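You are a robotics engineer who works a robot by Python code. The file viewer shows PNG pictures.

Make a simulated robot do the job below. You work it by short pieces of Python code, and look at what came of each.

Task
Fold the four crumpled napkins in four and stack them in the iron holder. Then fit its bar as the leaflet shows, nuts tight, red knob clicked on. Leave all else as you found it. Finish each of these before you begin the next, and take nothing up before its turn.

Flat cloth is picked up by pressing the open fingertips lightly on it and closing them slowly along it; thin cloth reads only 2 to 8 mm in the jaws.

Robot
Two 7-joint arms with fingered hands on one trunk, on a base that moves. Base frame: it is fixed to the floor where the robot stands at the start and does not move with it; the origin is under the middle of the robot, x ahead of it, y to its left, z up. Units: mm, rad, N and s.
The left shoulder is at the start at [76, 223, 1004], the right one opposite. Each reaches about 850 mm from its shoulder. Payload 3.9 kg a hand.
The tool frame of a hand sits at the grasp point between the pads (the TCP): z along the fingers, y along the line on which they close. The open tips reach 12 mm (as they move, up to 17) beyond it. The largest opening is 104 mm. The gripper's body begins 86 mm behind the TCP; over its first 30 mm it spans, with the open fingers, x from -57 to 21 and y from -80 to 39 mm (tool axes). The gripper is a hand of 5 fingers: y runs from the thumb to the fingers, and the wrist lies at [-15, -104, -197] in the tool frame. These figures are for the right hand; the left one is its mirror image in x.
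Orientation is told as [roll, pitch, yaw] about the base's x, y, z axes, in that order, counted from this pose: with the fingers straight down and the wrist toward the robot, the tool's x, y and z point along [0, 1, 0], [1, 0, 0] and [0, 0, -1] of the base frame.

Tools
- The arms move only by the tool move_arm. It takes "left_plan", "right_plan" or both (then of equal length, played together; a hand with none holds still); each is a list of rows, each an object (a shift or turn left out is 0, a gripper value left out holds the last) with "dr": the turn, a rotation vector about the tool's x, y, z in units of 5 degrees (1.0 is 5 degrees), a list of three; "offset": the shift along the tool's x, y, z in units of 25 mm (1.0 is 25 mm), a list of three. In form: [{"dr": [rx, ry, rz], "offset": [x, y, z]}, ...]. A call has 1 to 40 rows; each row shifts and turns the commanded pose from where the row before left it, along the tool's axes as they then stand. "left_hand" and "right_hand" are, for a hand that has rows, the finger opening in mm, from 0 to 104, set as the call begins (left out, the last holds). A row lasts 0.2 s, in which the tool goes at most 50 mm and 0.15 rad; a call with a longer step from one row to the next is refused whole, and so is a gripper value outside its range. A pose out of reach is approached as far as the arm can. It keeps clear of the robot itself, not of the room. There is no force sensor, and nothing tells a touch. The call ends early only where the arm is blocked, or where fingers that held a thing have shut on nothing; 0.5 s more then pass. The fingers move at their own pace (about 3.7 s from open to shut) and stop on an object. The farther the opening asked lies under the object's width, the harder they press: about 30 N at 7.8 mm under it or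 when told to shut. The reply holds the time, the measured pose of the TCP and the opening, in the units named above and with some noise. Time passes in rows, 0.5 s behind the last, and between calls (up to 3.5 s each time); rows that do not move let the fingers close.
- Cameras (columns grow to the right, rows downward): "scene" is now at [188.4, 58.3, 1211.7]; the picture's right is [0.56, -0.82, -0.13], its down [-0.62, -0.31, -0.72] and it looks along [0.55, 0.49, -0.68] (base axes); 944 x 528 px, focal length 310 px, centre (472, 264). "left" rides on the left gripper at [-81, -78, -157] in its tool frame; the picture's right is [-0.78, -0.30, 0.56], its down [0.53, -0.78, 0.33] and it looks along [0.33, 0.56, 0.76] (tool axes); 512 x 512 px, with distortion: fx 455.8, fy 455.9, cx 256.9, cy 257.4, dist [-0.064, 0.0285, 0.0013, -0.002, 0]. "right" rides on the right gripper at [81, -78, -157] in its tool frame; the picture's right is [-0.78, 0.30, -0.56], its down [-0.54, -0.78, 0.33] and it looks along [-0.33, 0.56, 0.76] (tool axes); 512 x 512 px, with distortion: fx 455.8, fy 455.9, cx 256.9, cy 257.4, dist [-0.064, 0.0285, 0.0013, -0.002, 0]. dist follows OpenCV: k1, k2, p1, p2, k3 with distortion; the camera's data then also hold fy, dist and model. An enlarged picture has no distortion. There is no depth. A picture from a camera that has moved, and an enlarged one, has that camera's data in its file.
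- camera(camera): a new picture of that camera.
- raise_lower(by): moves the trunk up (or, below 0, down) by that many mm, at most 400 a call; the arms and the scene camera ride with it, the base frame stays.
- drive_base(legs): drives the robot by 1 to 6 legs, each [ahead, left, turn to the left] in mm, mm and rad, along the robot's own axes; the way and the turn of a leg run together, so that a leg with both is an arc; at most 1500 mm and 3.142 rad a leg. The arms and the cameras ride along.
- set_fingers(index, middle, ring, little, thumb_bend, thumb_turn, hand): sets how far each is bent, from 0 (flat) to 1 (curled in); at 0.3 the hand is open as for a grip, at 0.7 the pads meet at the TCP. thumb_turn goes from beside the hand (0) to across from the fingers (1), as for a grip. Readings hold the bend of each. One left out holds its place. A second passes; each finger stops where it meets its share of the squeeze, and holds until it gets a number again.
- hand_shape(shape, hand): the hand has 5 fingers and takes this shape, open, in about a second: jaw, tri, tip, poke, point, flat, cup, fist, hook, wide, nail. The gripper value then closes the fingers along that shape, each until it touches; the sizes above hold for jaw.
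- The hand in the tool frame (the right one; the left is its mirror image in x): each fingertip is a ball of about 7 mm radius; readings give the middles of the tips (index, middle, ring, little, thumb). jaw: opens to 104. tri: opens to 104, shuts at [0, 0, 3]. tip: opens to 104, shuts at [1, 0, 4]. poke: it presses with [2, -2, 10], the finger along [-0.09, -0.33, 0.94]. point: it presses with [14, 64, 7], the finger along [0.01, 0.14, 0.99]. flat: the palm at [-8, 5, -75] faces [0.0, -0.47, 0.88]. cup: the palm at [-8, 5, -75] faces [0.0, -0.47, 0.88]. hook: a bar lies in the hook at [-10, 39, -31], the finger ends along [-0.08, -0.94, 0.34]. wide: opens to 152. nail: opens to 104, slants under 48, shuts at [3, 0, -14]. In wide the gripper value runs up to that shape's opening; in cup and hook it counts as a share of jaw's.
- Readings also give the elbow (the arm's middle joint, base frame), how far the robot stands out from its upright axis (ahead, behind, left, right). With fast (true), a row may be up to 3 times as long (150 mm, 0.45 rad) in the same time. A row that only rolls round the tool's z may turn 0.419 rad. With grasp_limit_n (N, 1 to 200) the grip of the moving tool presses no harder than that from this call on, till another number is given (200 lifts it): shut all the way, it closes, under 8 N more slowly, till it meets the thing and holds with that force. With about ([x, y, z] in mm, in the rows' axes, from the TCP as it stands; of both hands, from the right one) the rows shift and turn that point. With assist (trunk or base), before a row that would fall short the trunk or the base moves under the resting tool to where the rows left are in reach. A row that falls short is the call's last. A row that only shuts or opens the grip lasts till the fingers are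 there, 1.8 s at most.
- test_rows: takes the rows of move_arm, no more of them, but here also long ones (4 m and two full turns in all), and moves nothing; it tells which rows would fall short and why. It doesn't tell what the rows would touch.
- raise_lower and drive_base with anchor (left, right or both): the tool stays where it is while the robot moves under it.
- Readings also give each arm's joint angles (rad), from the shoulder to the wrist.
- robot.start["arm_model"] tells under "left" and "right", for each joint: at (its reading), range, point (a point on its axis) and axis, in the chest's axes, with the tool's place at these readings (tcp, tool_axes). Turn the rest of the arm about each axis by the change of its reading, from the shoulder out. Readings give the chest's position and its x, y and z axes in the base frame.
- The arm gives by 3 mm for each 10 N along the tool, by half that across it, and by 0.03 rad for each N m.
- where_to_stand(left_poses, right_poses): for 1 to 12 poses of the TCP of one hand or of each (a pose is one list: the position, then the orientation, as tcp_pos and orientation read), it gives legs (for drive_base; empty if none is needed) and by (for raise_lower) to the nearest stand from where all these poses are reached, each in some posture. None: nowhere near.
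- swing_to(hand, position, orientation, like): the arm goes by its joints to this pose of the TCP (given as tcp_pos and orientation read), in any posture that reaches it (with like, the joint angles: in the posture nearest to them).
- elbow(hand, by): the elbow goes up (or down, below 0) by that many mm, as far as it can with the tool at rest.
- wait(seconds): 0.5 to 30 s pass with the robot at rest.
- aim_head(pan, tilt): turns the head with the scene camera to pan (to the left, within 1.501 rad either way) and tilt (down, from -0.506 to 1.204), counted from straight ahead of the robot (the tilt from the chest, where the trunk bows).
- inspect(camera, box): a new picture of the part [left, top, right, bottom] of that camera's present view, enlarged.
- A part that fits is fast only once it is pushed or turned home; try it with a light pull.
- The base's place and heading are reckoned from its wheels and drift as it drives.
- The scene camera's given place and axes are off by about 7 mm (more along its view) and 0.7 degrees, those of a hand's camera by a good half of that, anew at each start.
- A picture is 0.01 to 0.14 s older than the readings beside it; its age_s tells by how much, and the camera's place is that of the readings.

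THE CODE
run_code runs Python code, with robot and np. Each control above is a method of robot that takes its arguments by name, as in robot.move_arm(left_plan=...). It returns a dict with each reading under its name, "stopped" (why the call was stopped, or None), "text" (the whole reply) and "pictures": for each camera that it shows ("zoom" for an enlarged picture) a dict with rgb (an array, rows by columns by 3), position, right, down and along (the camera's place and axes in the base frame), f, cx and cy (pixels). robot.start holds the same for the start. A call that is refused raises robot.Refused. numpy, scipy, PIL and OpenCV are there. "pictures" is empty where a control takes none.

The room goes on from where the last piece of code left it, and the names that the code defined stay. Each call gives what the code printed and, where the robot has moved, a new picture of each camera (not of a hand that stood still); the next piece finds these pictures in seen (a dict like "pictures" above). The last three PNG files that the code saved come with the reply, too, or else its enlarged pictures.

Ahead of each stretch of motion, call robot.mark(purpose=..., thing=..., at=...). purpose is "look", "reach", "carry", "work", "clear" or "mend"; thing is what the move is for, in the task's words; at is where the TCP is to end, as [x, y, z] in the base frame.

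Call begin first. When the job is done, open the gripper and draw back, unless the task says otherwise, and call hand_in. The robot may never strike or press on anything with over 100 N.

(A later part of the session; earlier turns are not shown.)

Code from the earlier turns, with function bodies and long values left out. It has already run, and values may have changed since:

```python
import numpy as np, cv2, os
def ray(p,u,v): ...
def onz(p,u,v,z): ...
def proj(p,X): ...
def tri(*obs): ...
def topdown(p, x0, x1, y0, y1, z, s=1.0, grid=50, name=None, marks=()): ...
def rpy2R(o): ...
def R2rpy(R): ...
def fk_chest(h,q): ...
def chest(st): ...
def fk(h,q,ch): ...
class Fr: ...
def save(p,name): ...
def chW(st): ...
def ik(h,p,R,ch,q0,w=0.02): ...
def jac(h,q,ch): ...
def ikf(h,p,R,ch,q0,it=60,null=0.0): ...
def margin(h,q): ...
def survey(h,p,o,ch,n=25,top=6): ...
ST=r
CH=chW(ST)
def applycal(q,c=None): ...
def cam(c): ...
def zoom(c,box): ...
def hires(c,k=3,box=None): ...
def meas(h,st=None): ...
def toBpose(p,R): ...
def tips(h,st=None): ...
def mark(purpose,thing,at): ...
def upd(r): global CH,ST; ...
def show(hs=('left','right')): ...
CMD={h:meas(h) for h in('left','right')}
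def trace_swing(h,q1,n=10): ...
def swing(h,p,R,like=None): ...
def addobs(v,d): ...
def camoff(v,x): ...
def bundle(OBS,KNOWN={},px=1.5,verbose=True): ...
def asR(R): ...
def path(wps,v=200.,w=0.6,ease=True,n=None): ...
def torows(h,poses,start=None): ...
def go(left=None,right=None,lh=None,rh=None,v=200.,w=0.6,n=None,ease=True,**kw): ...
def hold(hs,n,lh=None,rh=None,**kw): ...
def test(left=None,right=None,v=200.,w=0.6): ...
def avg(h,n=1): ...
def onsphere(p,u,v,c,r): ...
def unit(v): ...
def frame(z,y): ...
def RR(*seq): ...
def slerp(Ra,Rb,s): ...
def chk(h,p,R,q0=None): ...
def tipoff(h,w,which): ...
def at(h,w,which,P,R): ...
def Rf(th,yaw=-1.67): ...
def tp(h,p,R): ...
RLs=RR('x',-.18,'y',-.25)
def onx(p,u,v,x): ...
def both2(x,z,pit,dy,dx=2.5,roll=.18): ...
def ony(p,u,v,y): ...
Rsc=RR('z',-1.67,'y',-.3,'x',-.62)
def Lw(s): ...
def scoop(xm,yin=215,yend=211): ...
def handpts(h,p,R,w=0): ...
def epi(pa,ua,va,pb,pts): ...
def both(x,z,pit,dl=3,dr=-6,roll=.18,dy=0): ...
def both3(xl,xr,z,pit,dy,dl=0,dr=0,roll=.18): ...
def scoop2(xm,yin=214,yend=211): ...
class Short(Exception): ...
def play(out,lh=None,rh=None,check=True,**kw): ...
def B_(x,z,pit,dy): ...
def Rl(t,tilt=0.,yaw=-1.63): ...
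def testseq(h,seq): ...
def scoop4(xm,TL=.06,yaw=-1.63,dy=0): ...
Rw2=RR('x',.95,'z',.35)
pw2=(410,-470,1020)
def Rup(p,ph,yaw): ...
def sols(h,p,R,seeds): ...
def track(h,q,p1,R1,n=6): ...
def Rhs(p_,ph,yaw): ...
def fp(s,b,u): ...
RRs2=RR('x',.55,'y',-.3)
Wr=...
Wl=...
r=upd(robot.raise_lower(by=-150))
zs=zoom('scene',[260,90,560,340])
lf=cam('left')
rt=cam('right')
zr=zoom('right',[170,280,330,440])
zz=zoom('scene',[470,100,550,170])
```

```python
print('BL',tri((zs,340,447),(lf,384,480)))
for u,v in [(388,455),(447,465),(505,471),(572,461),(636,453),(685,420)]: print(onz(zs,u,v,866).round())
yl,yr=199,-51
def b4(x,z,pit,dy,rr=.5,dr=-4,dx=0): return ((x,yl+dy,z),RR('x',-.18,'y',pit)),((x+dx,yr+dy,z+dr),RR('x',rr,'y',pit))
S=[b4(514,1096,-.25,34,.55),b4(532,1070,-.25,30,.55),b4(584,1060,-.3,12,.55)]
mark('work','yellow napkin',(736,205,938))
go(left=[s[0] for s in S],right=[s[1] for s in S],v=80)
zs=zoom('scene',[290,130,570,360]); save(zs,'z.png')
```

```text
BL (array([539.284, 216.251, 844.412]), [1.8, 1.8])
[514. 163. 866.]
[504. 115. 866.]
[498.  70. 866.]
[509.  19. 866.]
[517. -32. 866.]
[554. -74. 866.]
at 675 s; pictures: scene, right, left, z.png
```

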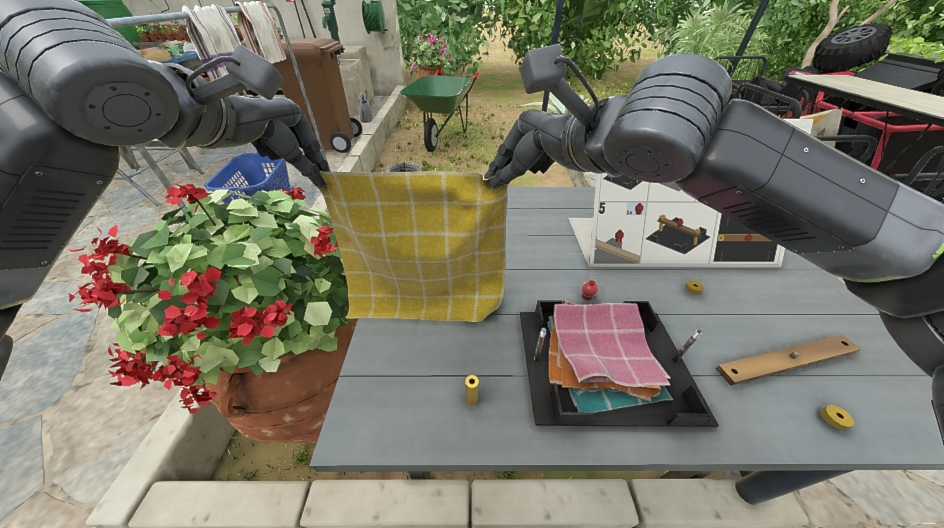

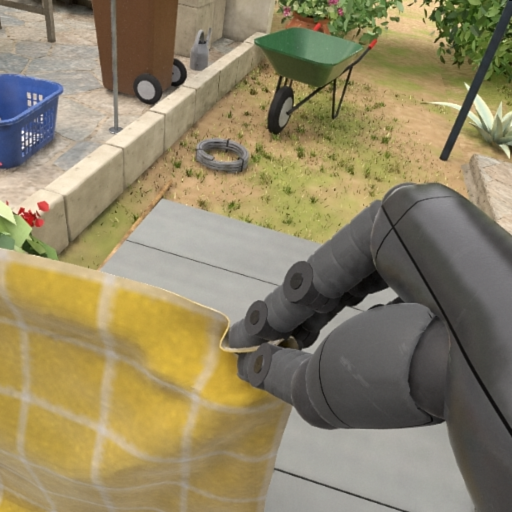

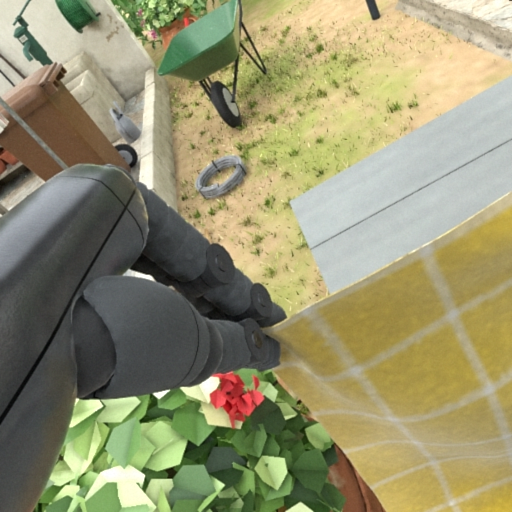

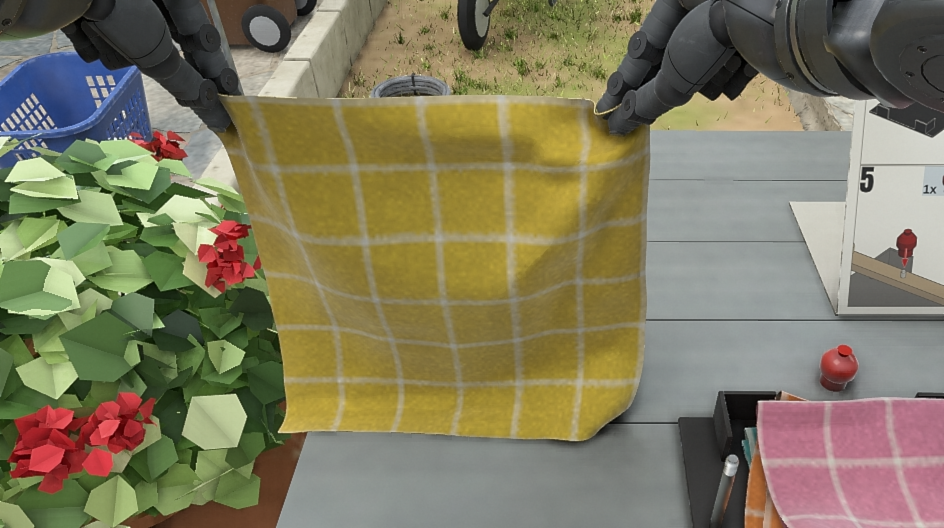

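```python
zz=zoom('scene',[455,280,525,335]); save(zz,'z.png')
for u,v in [(280,431),(335,431),(397,432),(455,435),(516,438),(575,440),(635,402)]: print(onz(zs,u,v,802).round())
zr=zoom('right',[130,380,330,512]); save(zr,'r.png')
```

```text
[536. 226. 802.]
[537. 182. 802.]
[536. 132. 802.]
[534.  85. 802.]
[531.  36. 802.]
[530. -11. 802.]
[569. -61. 802.]
at 676 s; pictures: z.png, r.png
```

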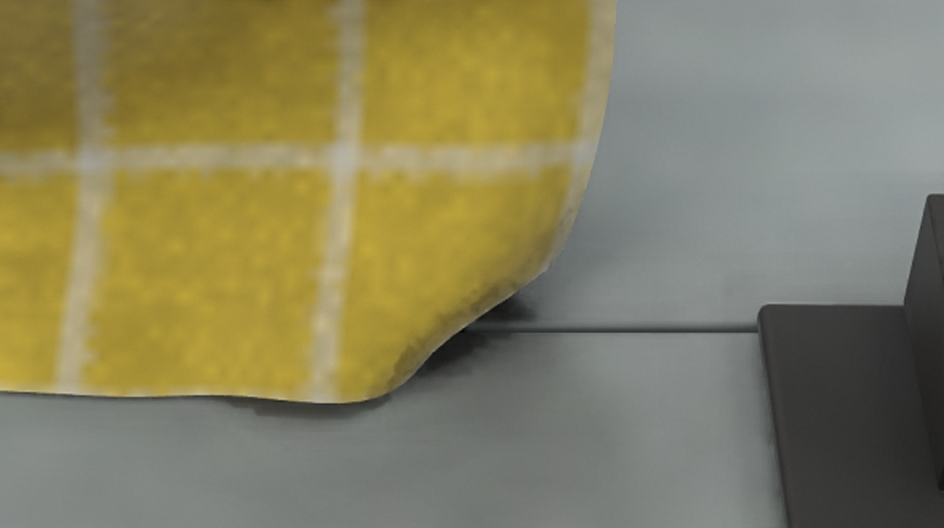

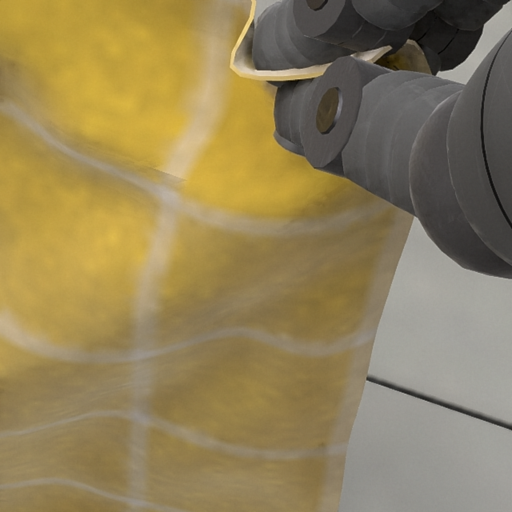

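```python
S=[b4(588,1062,-.3,46,.55,dr=2,dx=6)]
go(left=[s[0] for s in S],right=[s[1] for s in S],v=70)
zz=zoom('scene',[420,280,520,335]); save(zz,'z.png')
```

```text
at 678 s; pictures: scene, right, left, z.png
```

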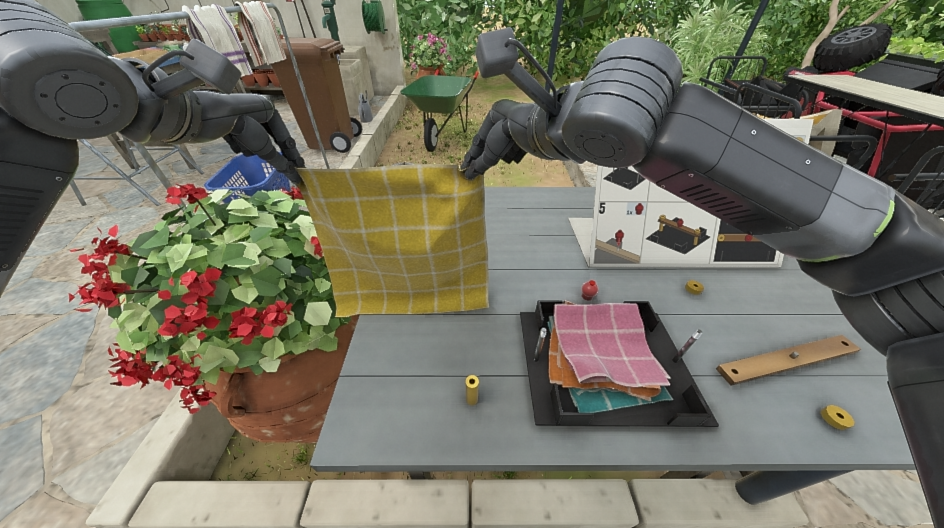

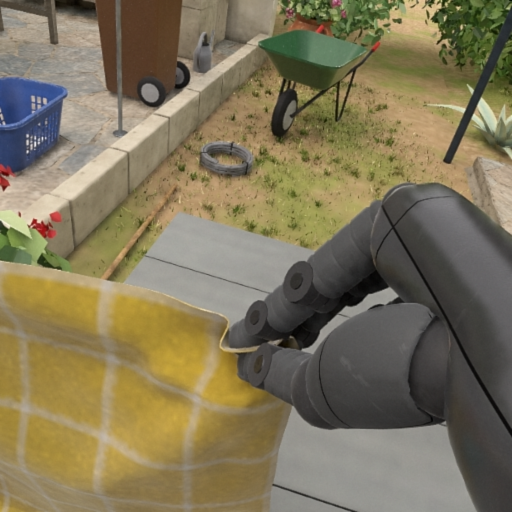

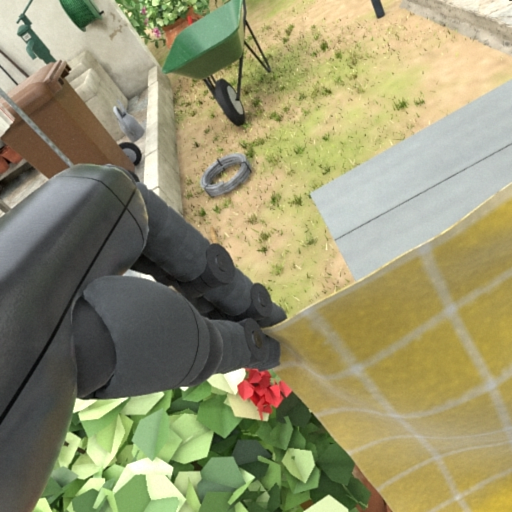

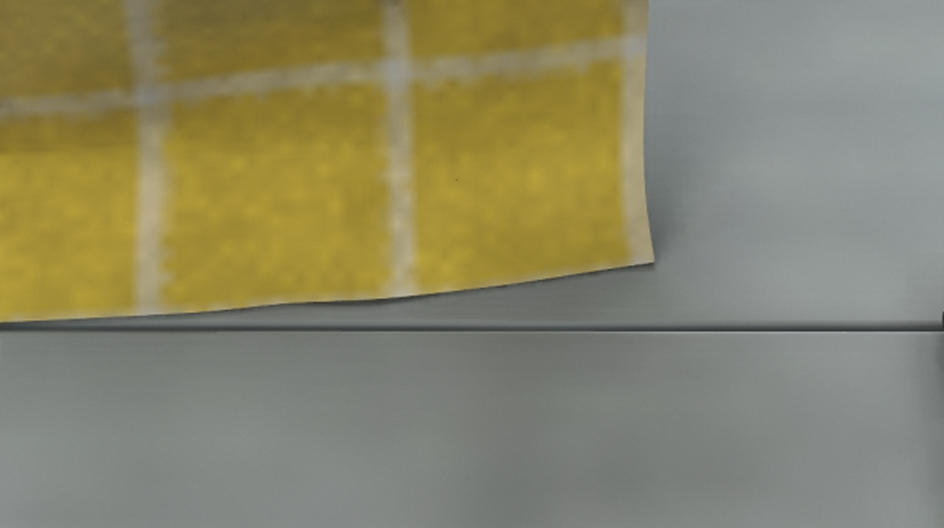

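```python
S=[b4(592,1058,-.3,4,.55,dr=-4),b4(657,1005,-.38,5,.55,dr=-4)]
go(left=[s[0] for s in S],right=[s[1] for s in S],v=[70,90])
zs=zoom('scene',[310,160,540,335]); save(zs,'z.png')
p=hires('scene'); topdown(p,480,760,-120,280,802,2.4,50,'td.png')
```

```text
at 681 s; pictures: scene, right, left, z.png, td.png
```

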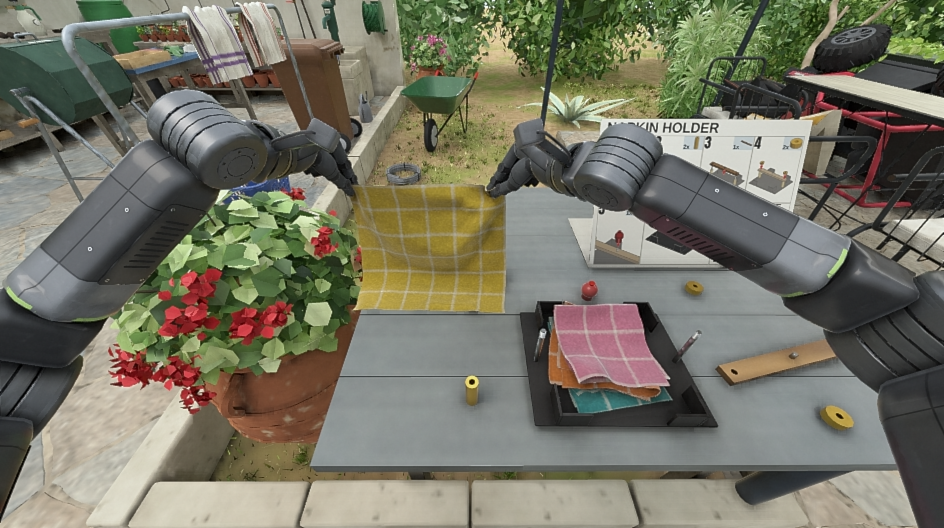

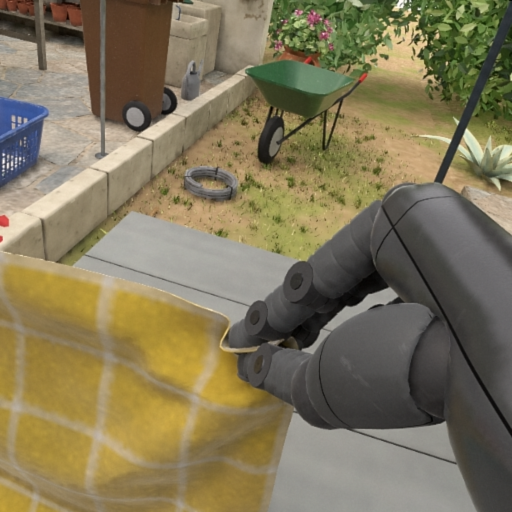

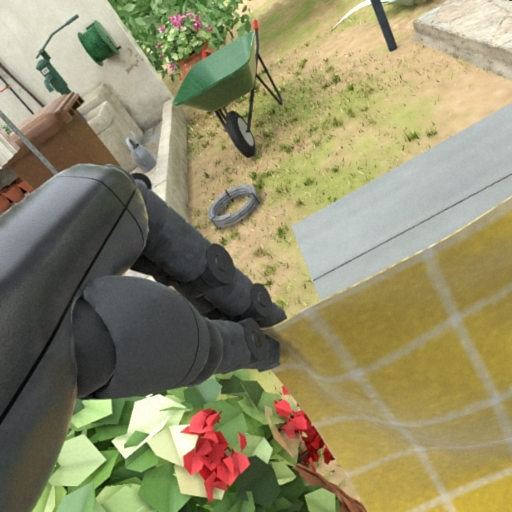

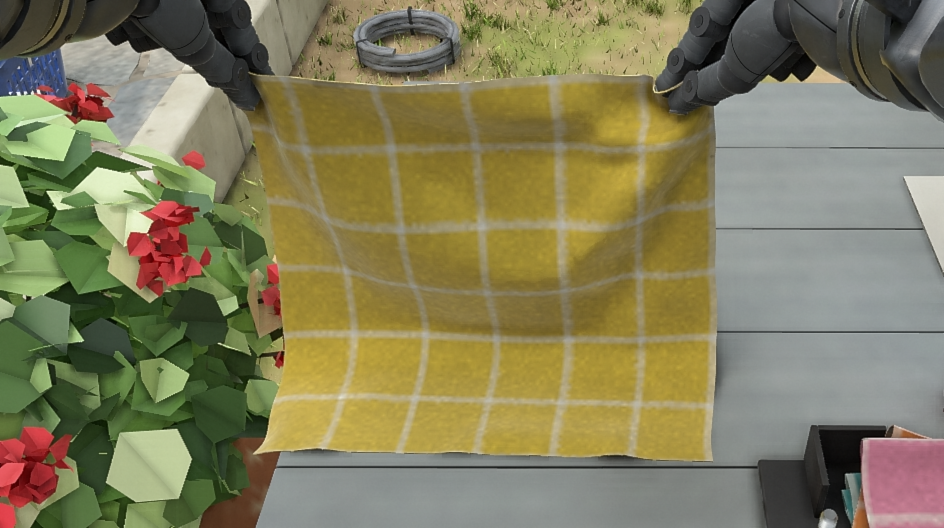

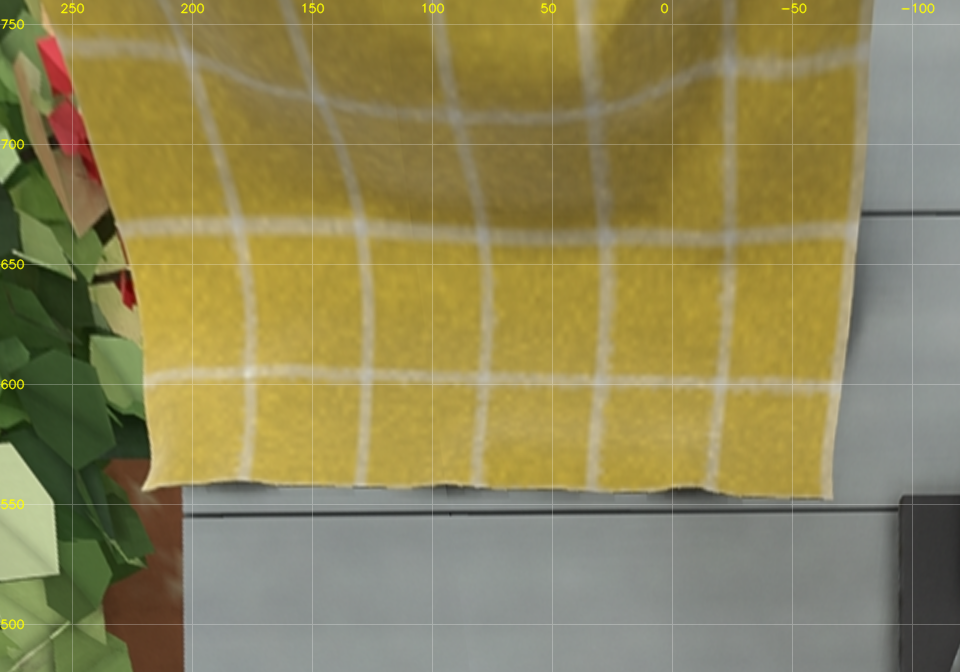

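```python
S=[b4(750,938,-.48,5,.5,dx=-3),b4(684,918,-.45,5,.42,dx=-3),b4(622,870,-.42,5,.33,dx=-3)]
print(handpts('right',np.array([582,-46,821.]),RR('x',.25,'y',-.42),0))
test(left=[s[0] for s in S],right=[s[1] for s in S])
go(left=[s[0] for s in S],right=[s[1] for s in S],v=[100,90,90])
show()
zs=zoom('scene',[310,190,540,345]); save(zs,'z.png')
```

```text
{'backI': array([582., -47., 918.]), 'backI2': array([570., -54., 944.]), 'backL': array([ 589., -123.,  900.]), 'pipI': array([597., -41., 880.]), 'pipM': array([601., -74., 872.]), 'dipI': array([596., -34., 848.]), 'ring': array([601., -94., 878.]), 'little': array([ 596., -114.,  876.]), 'thumb': array([517., -61., 856.]), 'thenar': array([477., -56., 884.]), 'cam': array([441.,  -6., 946.]), 'wrist': array([ 411., -109.,  949.])}
8 rows: every row is in reach
left fingertips at the last pose, as now bent (base frame): [[638.0, 1013.0, 869.0], [636.0, 1029.0, 866.0], [597.0, 1052.0, 923.0], [594.0, 1064.0, 925.0], [630.0, 1020.0, 864.0]]
right fingertips at the last pose, as now bent (base frame): [[673.0, 787.0, 867.0], [679.0, 770.0, 862.0], [657.0, 728.0, 915.0], [658.0, 715.0, 914.0], [670.0, 777.0, 863.0]]
left p [621.6 204.7 869.7] rpy [-0.182 -0.424  0.001] err [-0.4  0.7 -0.3] [-0.002 -0.004  0.   ] w 0.0 q [ 1.1   0.88 -0.86  1.95  0.52 -1.04  1.  ] elb [245. 466. 920.]
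right p [618.9 -43.6 867.9] rpy [ 0.33  -0.417  0.001] err [-0.1  2.4  1.9] [-0.     0.003  0.001] w 0.0 q [ 1.45  0.63 -1.36  1.88  0.39 -1.06  1.48] elb [ 326. -399.  967.]
at 685 s; pictures: scene, right, left, z.png
```

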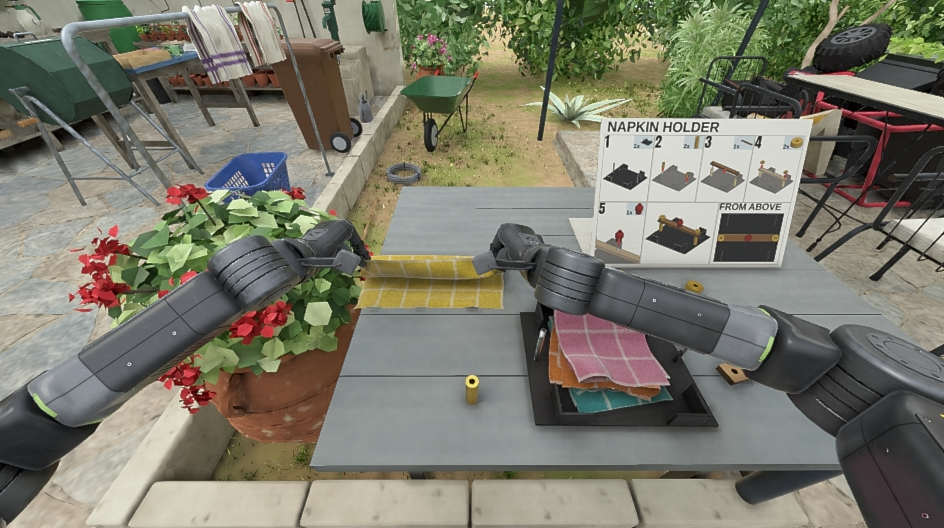

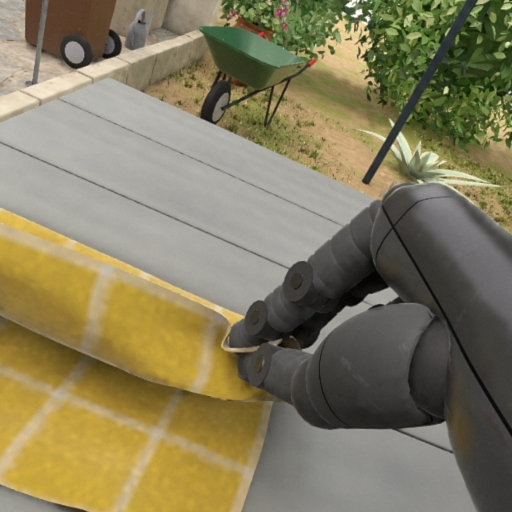

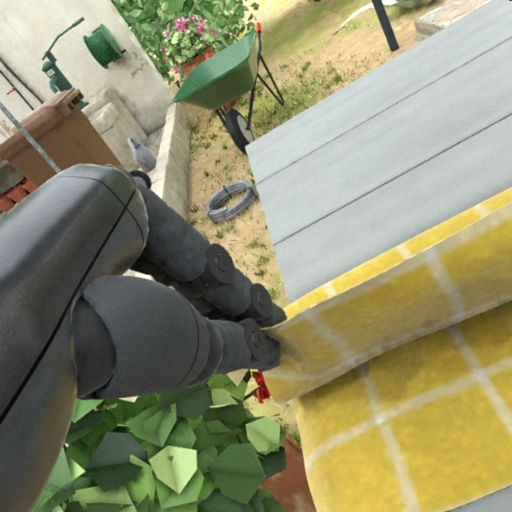

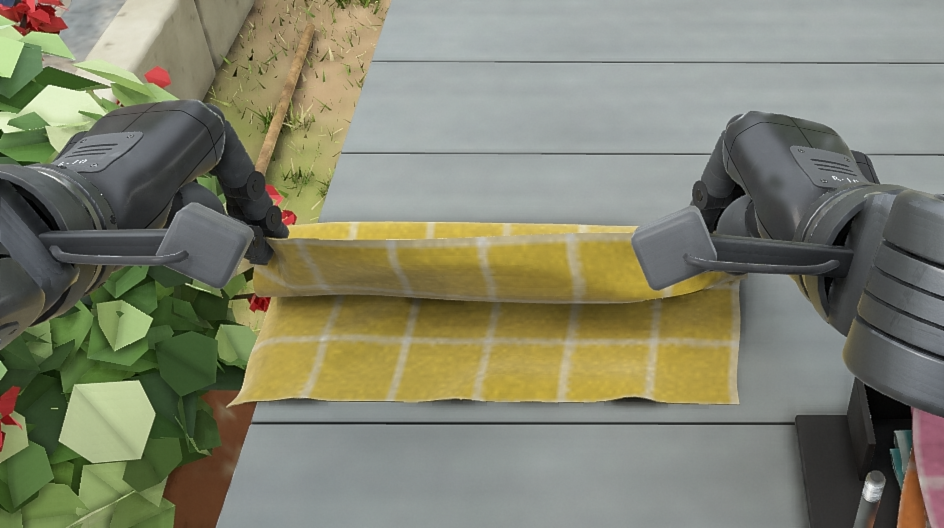

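```python
for u,v in [(230,405),(305,398),(393,400),(479,400),(565,401),(649,400),(738,403)]: print(onz(zs,u,v,802).round(1))
for u,v in [(324,339),(406,340),(489,341),(571,342),(654,343),(738,343)]: print('s1',onz(zs,u,v,802).round(1))
lf=cam('left'); rt=cam('right')
print('L x11',tri((zs,321,289),(lf,356,360)),'L top',tri((zs,297,240),(lf,312,313)))
print('R x12',tri((zs,578,295),(rt,92,340)),'R top2',tri((zs,571,236),(rt,106,268)))
for ro,pi in [(.25,-.42),(.18,-.42),(.18,-.35)]:
    print(ro,pi,{k:v for k,v in handpts('right',np.array([590,-46,821.]),RR('x',ro,'y',pi),0).items() if k in('thumb','thenar','wrist')})
```

```text
[557.4 218.3 802. ]
[562.9 177.9 802. ]
[561.9 128.5 802. ]
[562.4  80.4 802. ]
[562.1  32.3 802. ]
[563.3 -14.7 802. ]
[561.6 -64.4 802. ]
s1 [608.1 177.3 802. ]
s1 [607.8 128.7 802. ]
s1 [607.5  79.6 802. ]
s1 [607.2  31.1 802. ]
s1 [606.9 -17.9 802. ]
s1 [607.4 -67.6 802. ]
L x11 (array([615.311, 173.225, 837.903]), [1.3, 1.3]) L top (array([602.495, 174.709, 885.321]), [0.3, 0.3])
R x12 (array([629.111,  27.645, 819.945]), [0.4, 0.4]) R top2 (array([628.593,  30.007, 866.483]), [0.0, 0.0])
0.25 -0.42 {'thumb': array([525., -61., 856.]), 'thenar': array([485., -56., 884.]), 'wrist': array([ 419., -109.,  949.])}
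0.18 -0.42 {'thumb': array([525., -57., 857.]), 'thenar': array([485., -49., 885.]), 'wrist': array([417., -96., 953.])}
0.18 -0.35 {'thumb': array([527., -57., 861.]), 'thenar': array([490., -49., 892.]), 'wrist': array([427., -96., 965.])}
at 685 s; pictures: none, as the robot has not moved
```

```python
S=[b4(601,842,-.42,8,.25,dr=-3,dx=-3),b4(590,824,-.4,8,.18,dr=-1,dx=-3)]
go(left=[s[0] for s in S],right=[s[1] for s in S],v=60)
show()
zs=zoom('scene',[330,230,540,345]); save(zs,'z.png')
zl=zoom('left',[230,230,512,512]); save(zl,'l.png')
zr=zoom('right',[0,200,312,512]); save(zr,'r.png')
```

```text
left p [590.  207.5 824. ] rpy [-0.185 -0.401  0.003] err [ 0.   0.5 -0. ] [-0.005 -0.001  0.001] w 0.0 q [ 0.96  0.93 -0.86  2.03  0.42 -1.    1.07] elb [216. 477. 905.]
right p [586.6 -40.1 824.6] rpy [ 0.182 -0.394  0.   ] err [-0.4  2.9  1.6] [0.002 0.006 0.001] w 0.0 q [ 1.4   0.57 -1.42  1.95  0.28 -1.27  1.51] elb [ 330. -382.  948.]
at 686 s; pictures: scene, right, left, z.png, l.png, r.png
```

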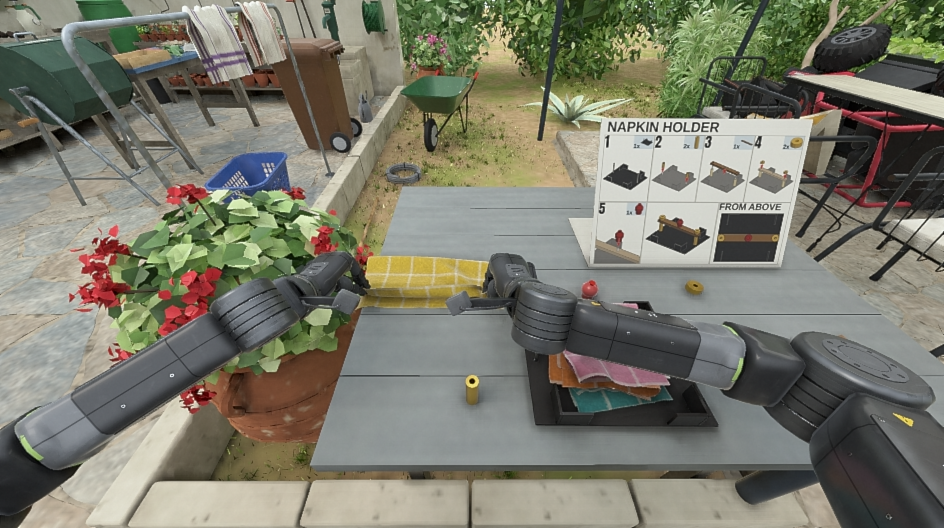

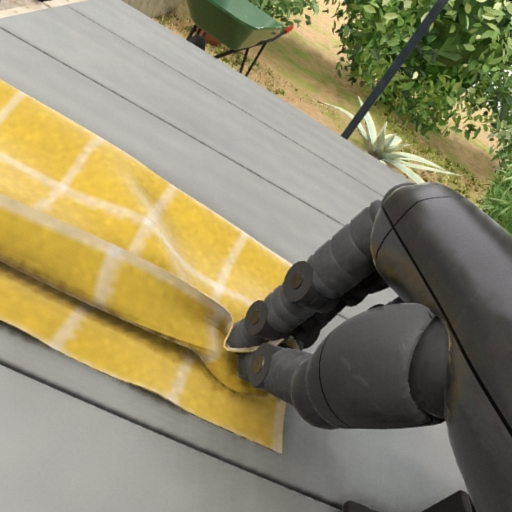

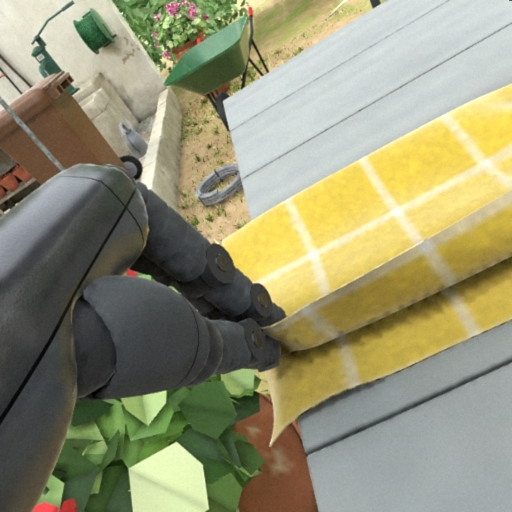

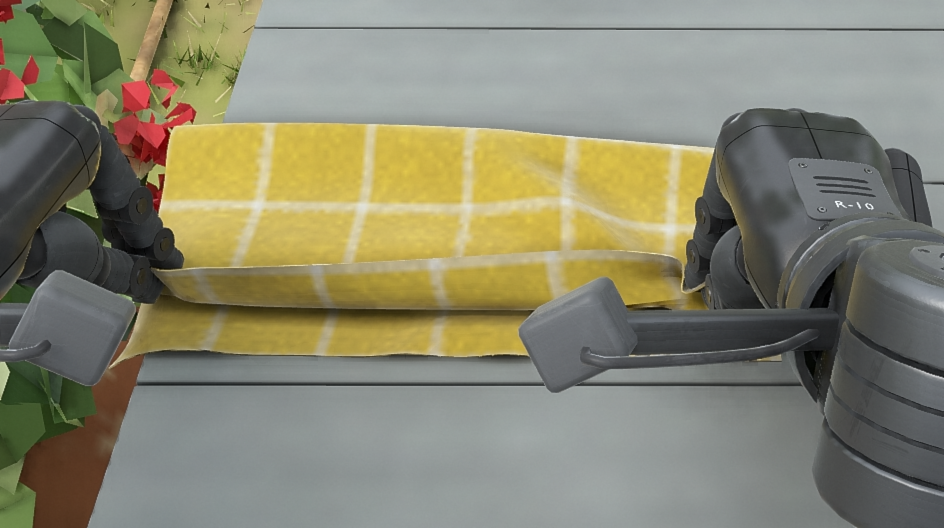

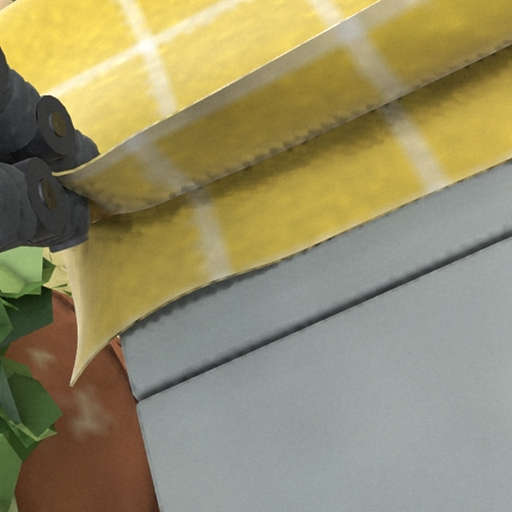

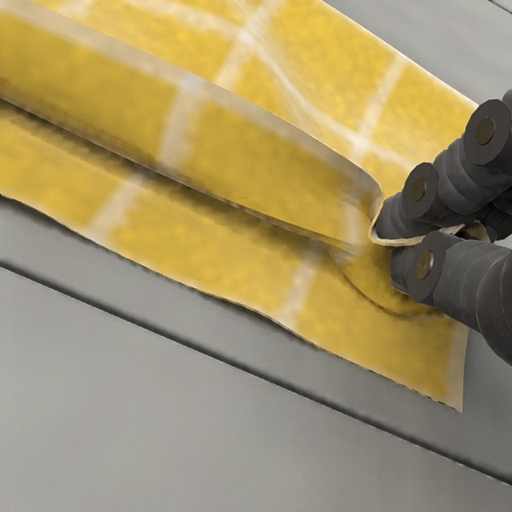

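```python
lf=cam('left'); rt=cam('right')
print('s2 L1',tri((zs,259,205),(lf,313,255)),'L2',tri((zs,362,207),(lf,397,212)))
print('s2 R2',tri((zs,568,202),(rt,150,221)),'R1',tri((zs,671,228),(rt,219,288)),'mid',tri((zs,466,208),(rt,60,187)))
print('top L1',tri((zs,197,269),(lf,308,306)),'L2',tri((zs,318,265),(lf,423,243)),'R2',tri((zs,553,252),(rt,117,247)))
print('fold',tri((zs,270,124),(lf,290,200)),tri((zs,372,125),(lf,364,160)),tri((zs,571,138),(rt,173,186)),tri((zs,676,146),(rt,243,233)))
```

```text
s2 L1 (array([651.5  , 174.302, 803.397]), [0.7, 0.7]) L2 (array([650.135, 125.321, 803.806]), [0.5, 0.5])
s2 R2 (array([635.946,  26.895, 820.98 ]), [0.3, 0.3]) R1 (array([636.222, -20.159, 804.213]), [0.3, 0.3]) mid (array([651.498,  76.382, 801.843]), [0.2, 0.2])
top L1 (array([577.045, 178.321, 838.044]), [0.6, 0.6]) L2 (array([586.053, 130.576, 831.883]), [0.8, 0.8]) R2 (array([593.045,  31.197, 832.619]), [0.3, 0.3])
fold (array([689.992, 173.421, 819.662]), [0.3, 0.3]) (array([692.06 , 124.784, 817.882]), [0.1, 0.1]) (array([687.284,  27.484, 814.733]), [0.6, 0.6]) (array([687.501, -23.065, 809.78 ]), [0.2, 0.2])
at 686 s; pictures: none, as the robot has not moved
```

```python
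mark('clear','yellow napkin',(578,211,850))
hold(['left','right'],4,lh=22,rh=22)
pl,Rl_=CMD['left']; pr,Rr_=CMD['right']
go(left=[(pl+[-12,4,26],Rl_)],right=[(pr+[-10,-4,30],Rr_)],v=70)
zs=zoom('scene',[330,230,540,345]); save(zs,'z.png')
```

```text
at 689 s; pictures: scene, right, left, z.png
```

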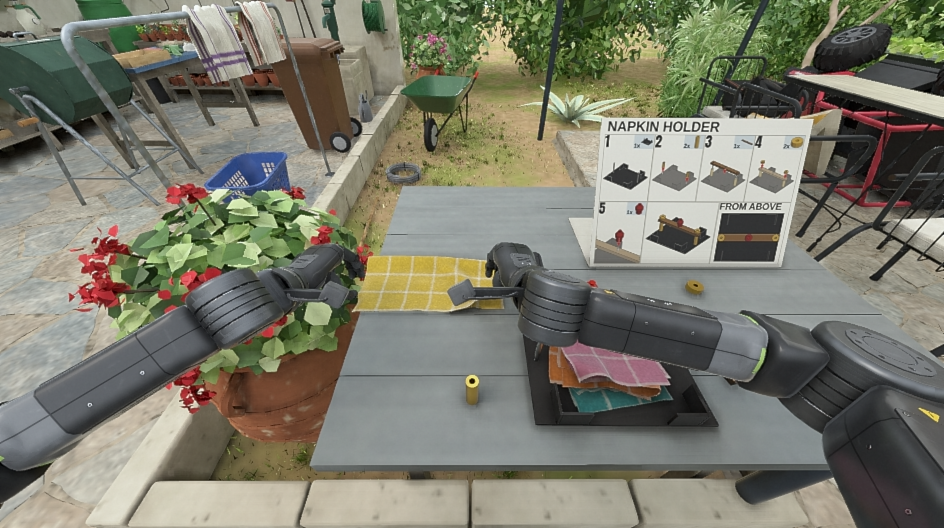

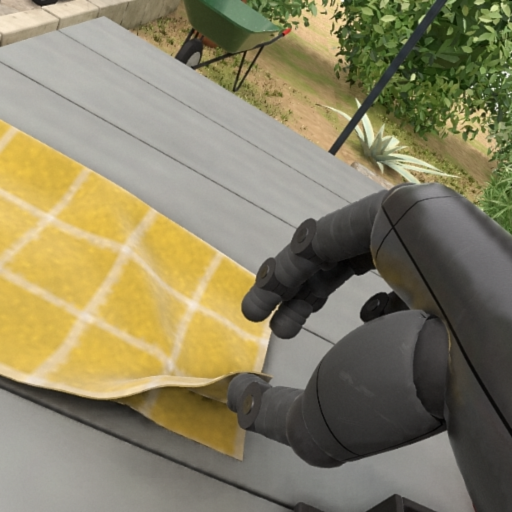

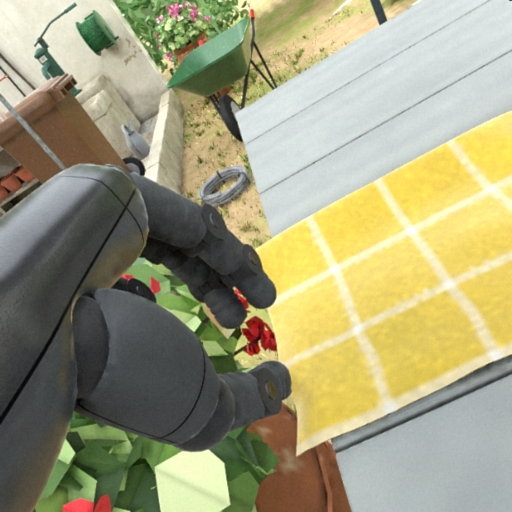

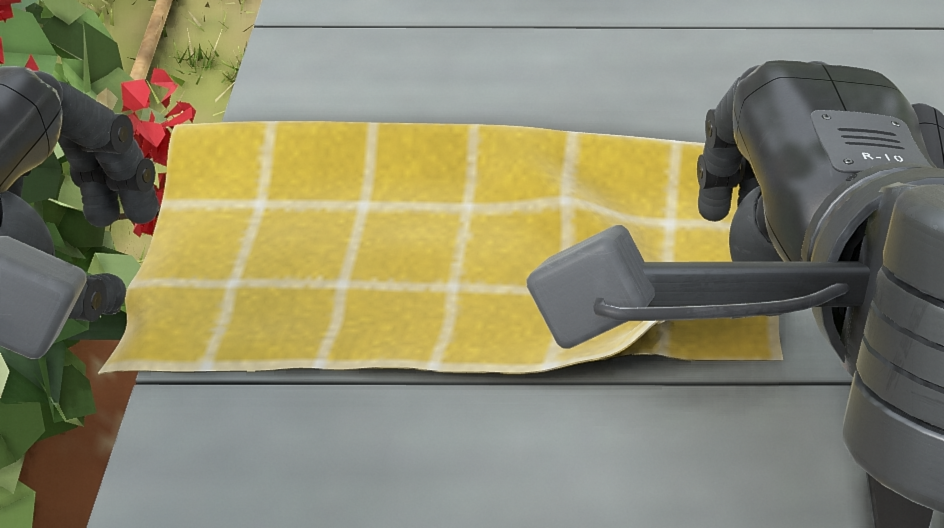

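```python
xm=625
pre=at('left',49,'t',(xm,257,815),Rsc)
pr,Rr_=CMD['right']
Wl=[((590,235,870),slerp(CMD['left'][1],Rsc,.25)),((608,245,865),slerp(CMD['left'][1],Rsc,.65)),pre]
Wr=[(pr+[-14,-4,45],Rr_),((500,-220,1000),slerp(Rr_,Rw2,.5)),(pw2,Rw2)]
mark('reach','yellow napkin',(xm,200,815))
test(left=Wl,right=Wr)
go(left=Wl,right=Wr,v=[110,220,220],w=.7,lh=49)
show()
p=hires('scene'); topdown(p,480,760,-120,280,803,2.4,50,'td.png')
```

```text
16 rows: every row is in reach
left fingertips at the last pose, as now bent (base frame): [[621.0, 1030.0, 839.0], [637.0, 1034.0, 845.0], [627.0, 1088.0, 881.0], [635.0, 1096.0, 890.0], [626.0, 1063.0, 822.0]]
right fingertips at the last pose, as now bent (base frame): [[558.0, 337.0, 1025.0], [563.0, 329.0, 1012.0], [571.0, 266.0, 1033.0], [576.0, 256.0, 1027.0], [529.0, 314.0, 1019.0]]
left p [621.8 232.4 835.4] rpy [ 0.365 -0.585 -1.685] err [ 0.9  0.4 -0.2] [ 0.003 -0.001 -0.   ] w 47.2 q [ 1.19  0.73 -0.77  0.98  2.26 -1.36 -1.73] elb [283. 431. 922.]
right p [ 412.3 -468.5 1021.2] rpy [0.955 0.    0.352] err [2.3 1.5 1.2] [0.005 0.002 0.002] w 22.7 q [ 1.38  1.49 -0.88  1.18  2.51 -1.66 -0.12] elb [ 103. -547. 1041.]
at 694 s; pictures: scene, right, left, td.png
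```

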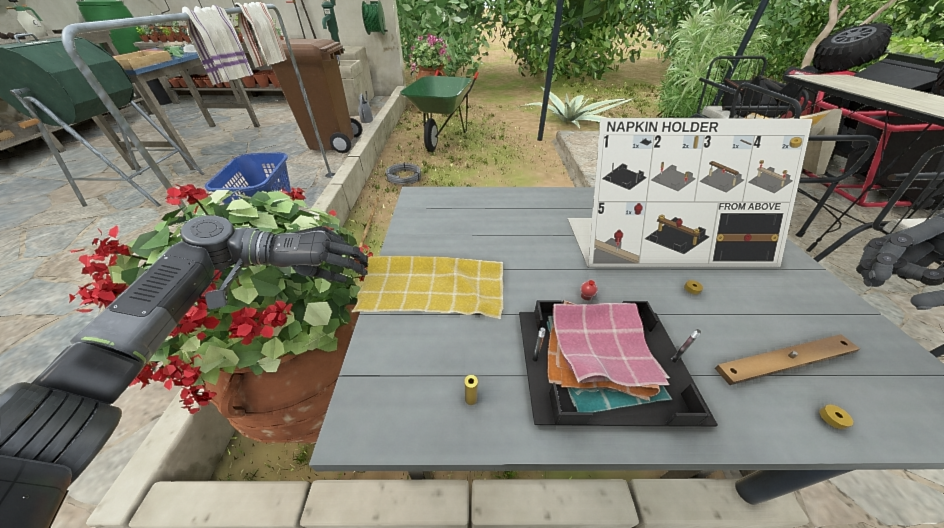

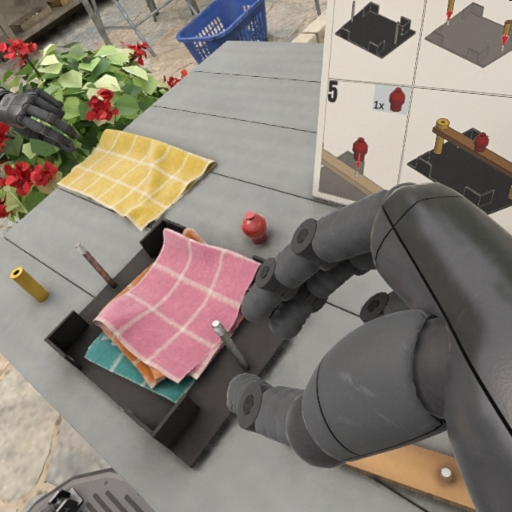

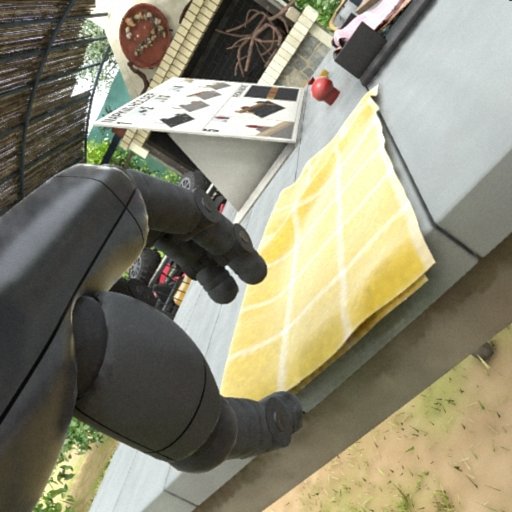

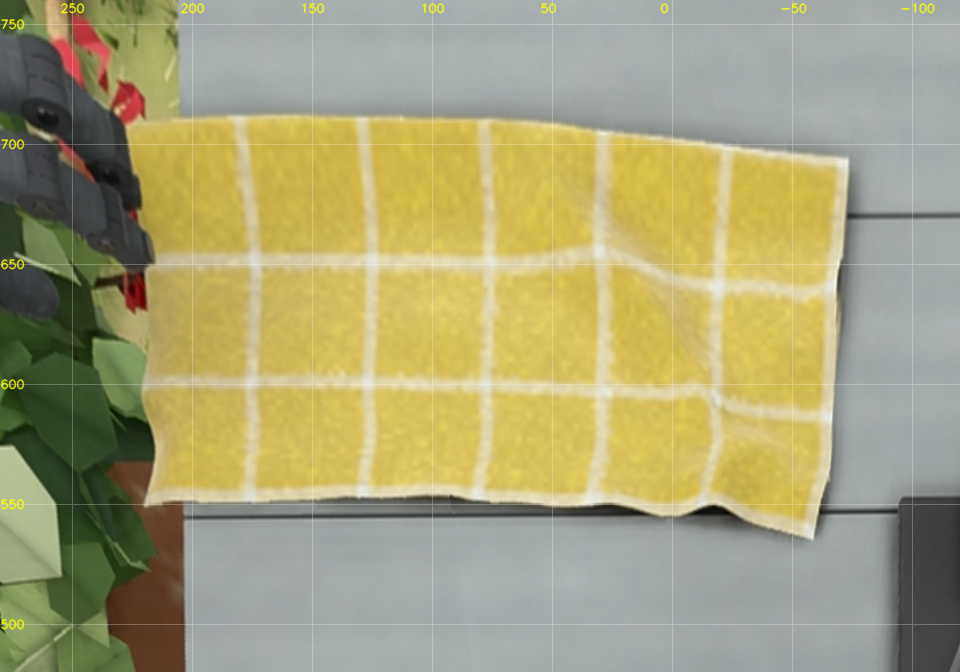

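```python
TL2=-.3; YW=-1.6
go(left=[at('left',49,'t',(xm,248,786),Rl(.6,TL2,YW)),at('left',49,'t',(xm,234,780),Rl(.62,TL2,YW))],v=80)
show(['left']); print(tips('left')[[0,1,4]].round(1))
zl=zoom('left',[180,200,460,480]); save(zl,'l.png')
zs=zoom('scene',[335,245,415,320]); save(zs,'z.png')
```

```text
left p [624.1 210.5 801.3] rpy [ 0.3   -0.616 -1.604] err [ 0.8  1.1 -0.1] [ 0.004 -0.    -0.004] w 47.2 q [ 1.14  0.7  -0.79  0.98  2.27 -1.27 -1.72] elb [282. 422. 905.]
[[616.3 182.2 814.4]
 [633.5 184.  817.4]
 [625.4 234.3 780.5]]
at 695 s; pictures: scene, left, l.png, z.png
```

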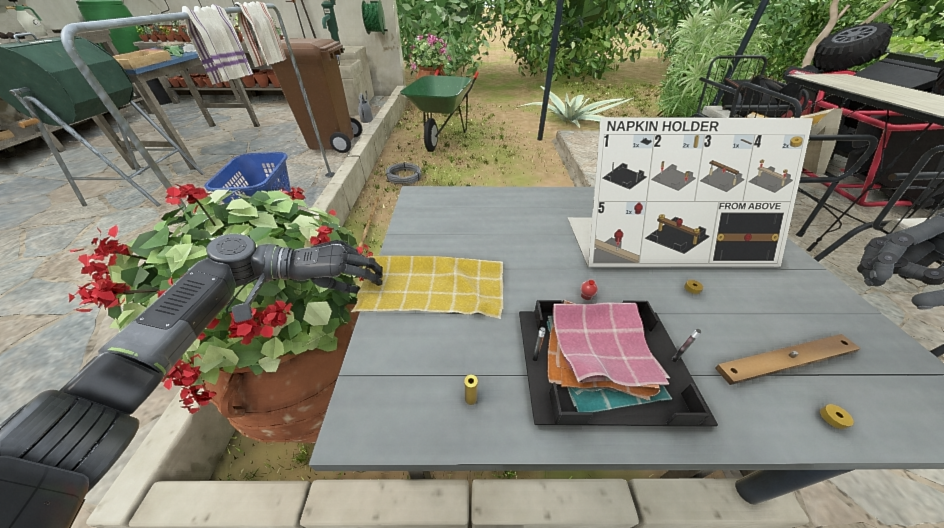

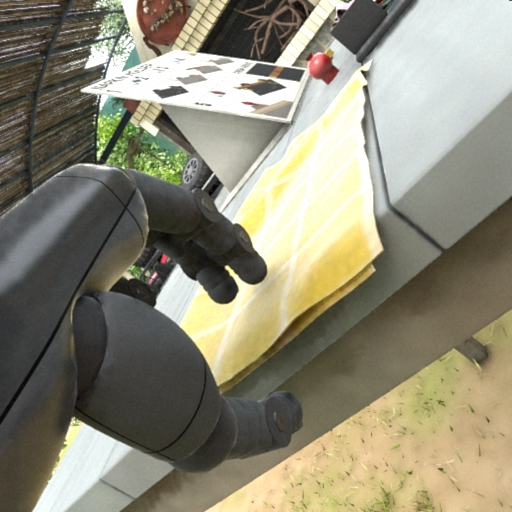

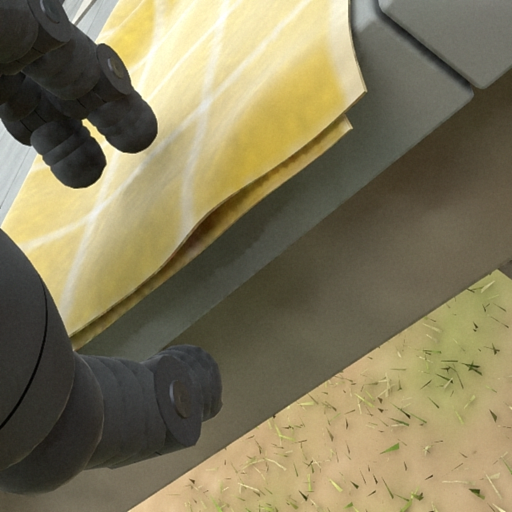

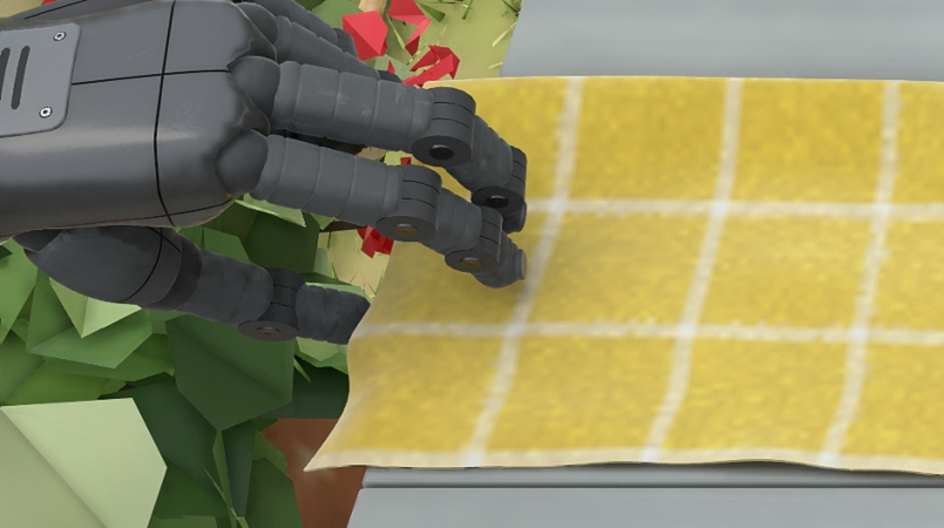

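```python
go(left=[at('left',49,'t',(xm,213.5,780),Rl(.63,TL2,YW))],n=2)
S=[(41.2,.62,213.5,782),(35.6,.6,213.5,786),(30,.52,213.5,792.5),(24.4,.4,214,799.5),(18.8,.3,213.5,805.5),(13.2,.25,211.5,810),(7.6,.25,208,813.5),(2.5,.25,204,816),(2.5,.25,204,817)]
play({'left':[at('left',w,'t',(xm,y,z),Rl(t,TL2,YW)) for w,t,y,z in S]},lh=0,grasp_limit_n=12)
if ST['left_width']>8: hold(['left'],1)
print(ST['left_width'],tips('left')[[0,1,4]].round(1))
zl=zoom('left',[160,200,460,500]); save(zl,'l.png')
zs=zoom('scene',[335,245,435,320]); save(zs,'z.png')
```

```text
0.0 [[616.4 193.6 815.7]
 [633.9 190.9 819.8]
 [627.2 206.  814.9]]
at 698 s; pictures: scene, left, l.png, z.png
```

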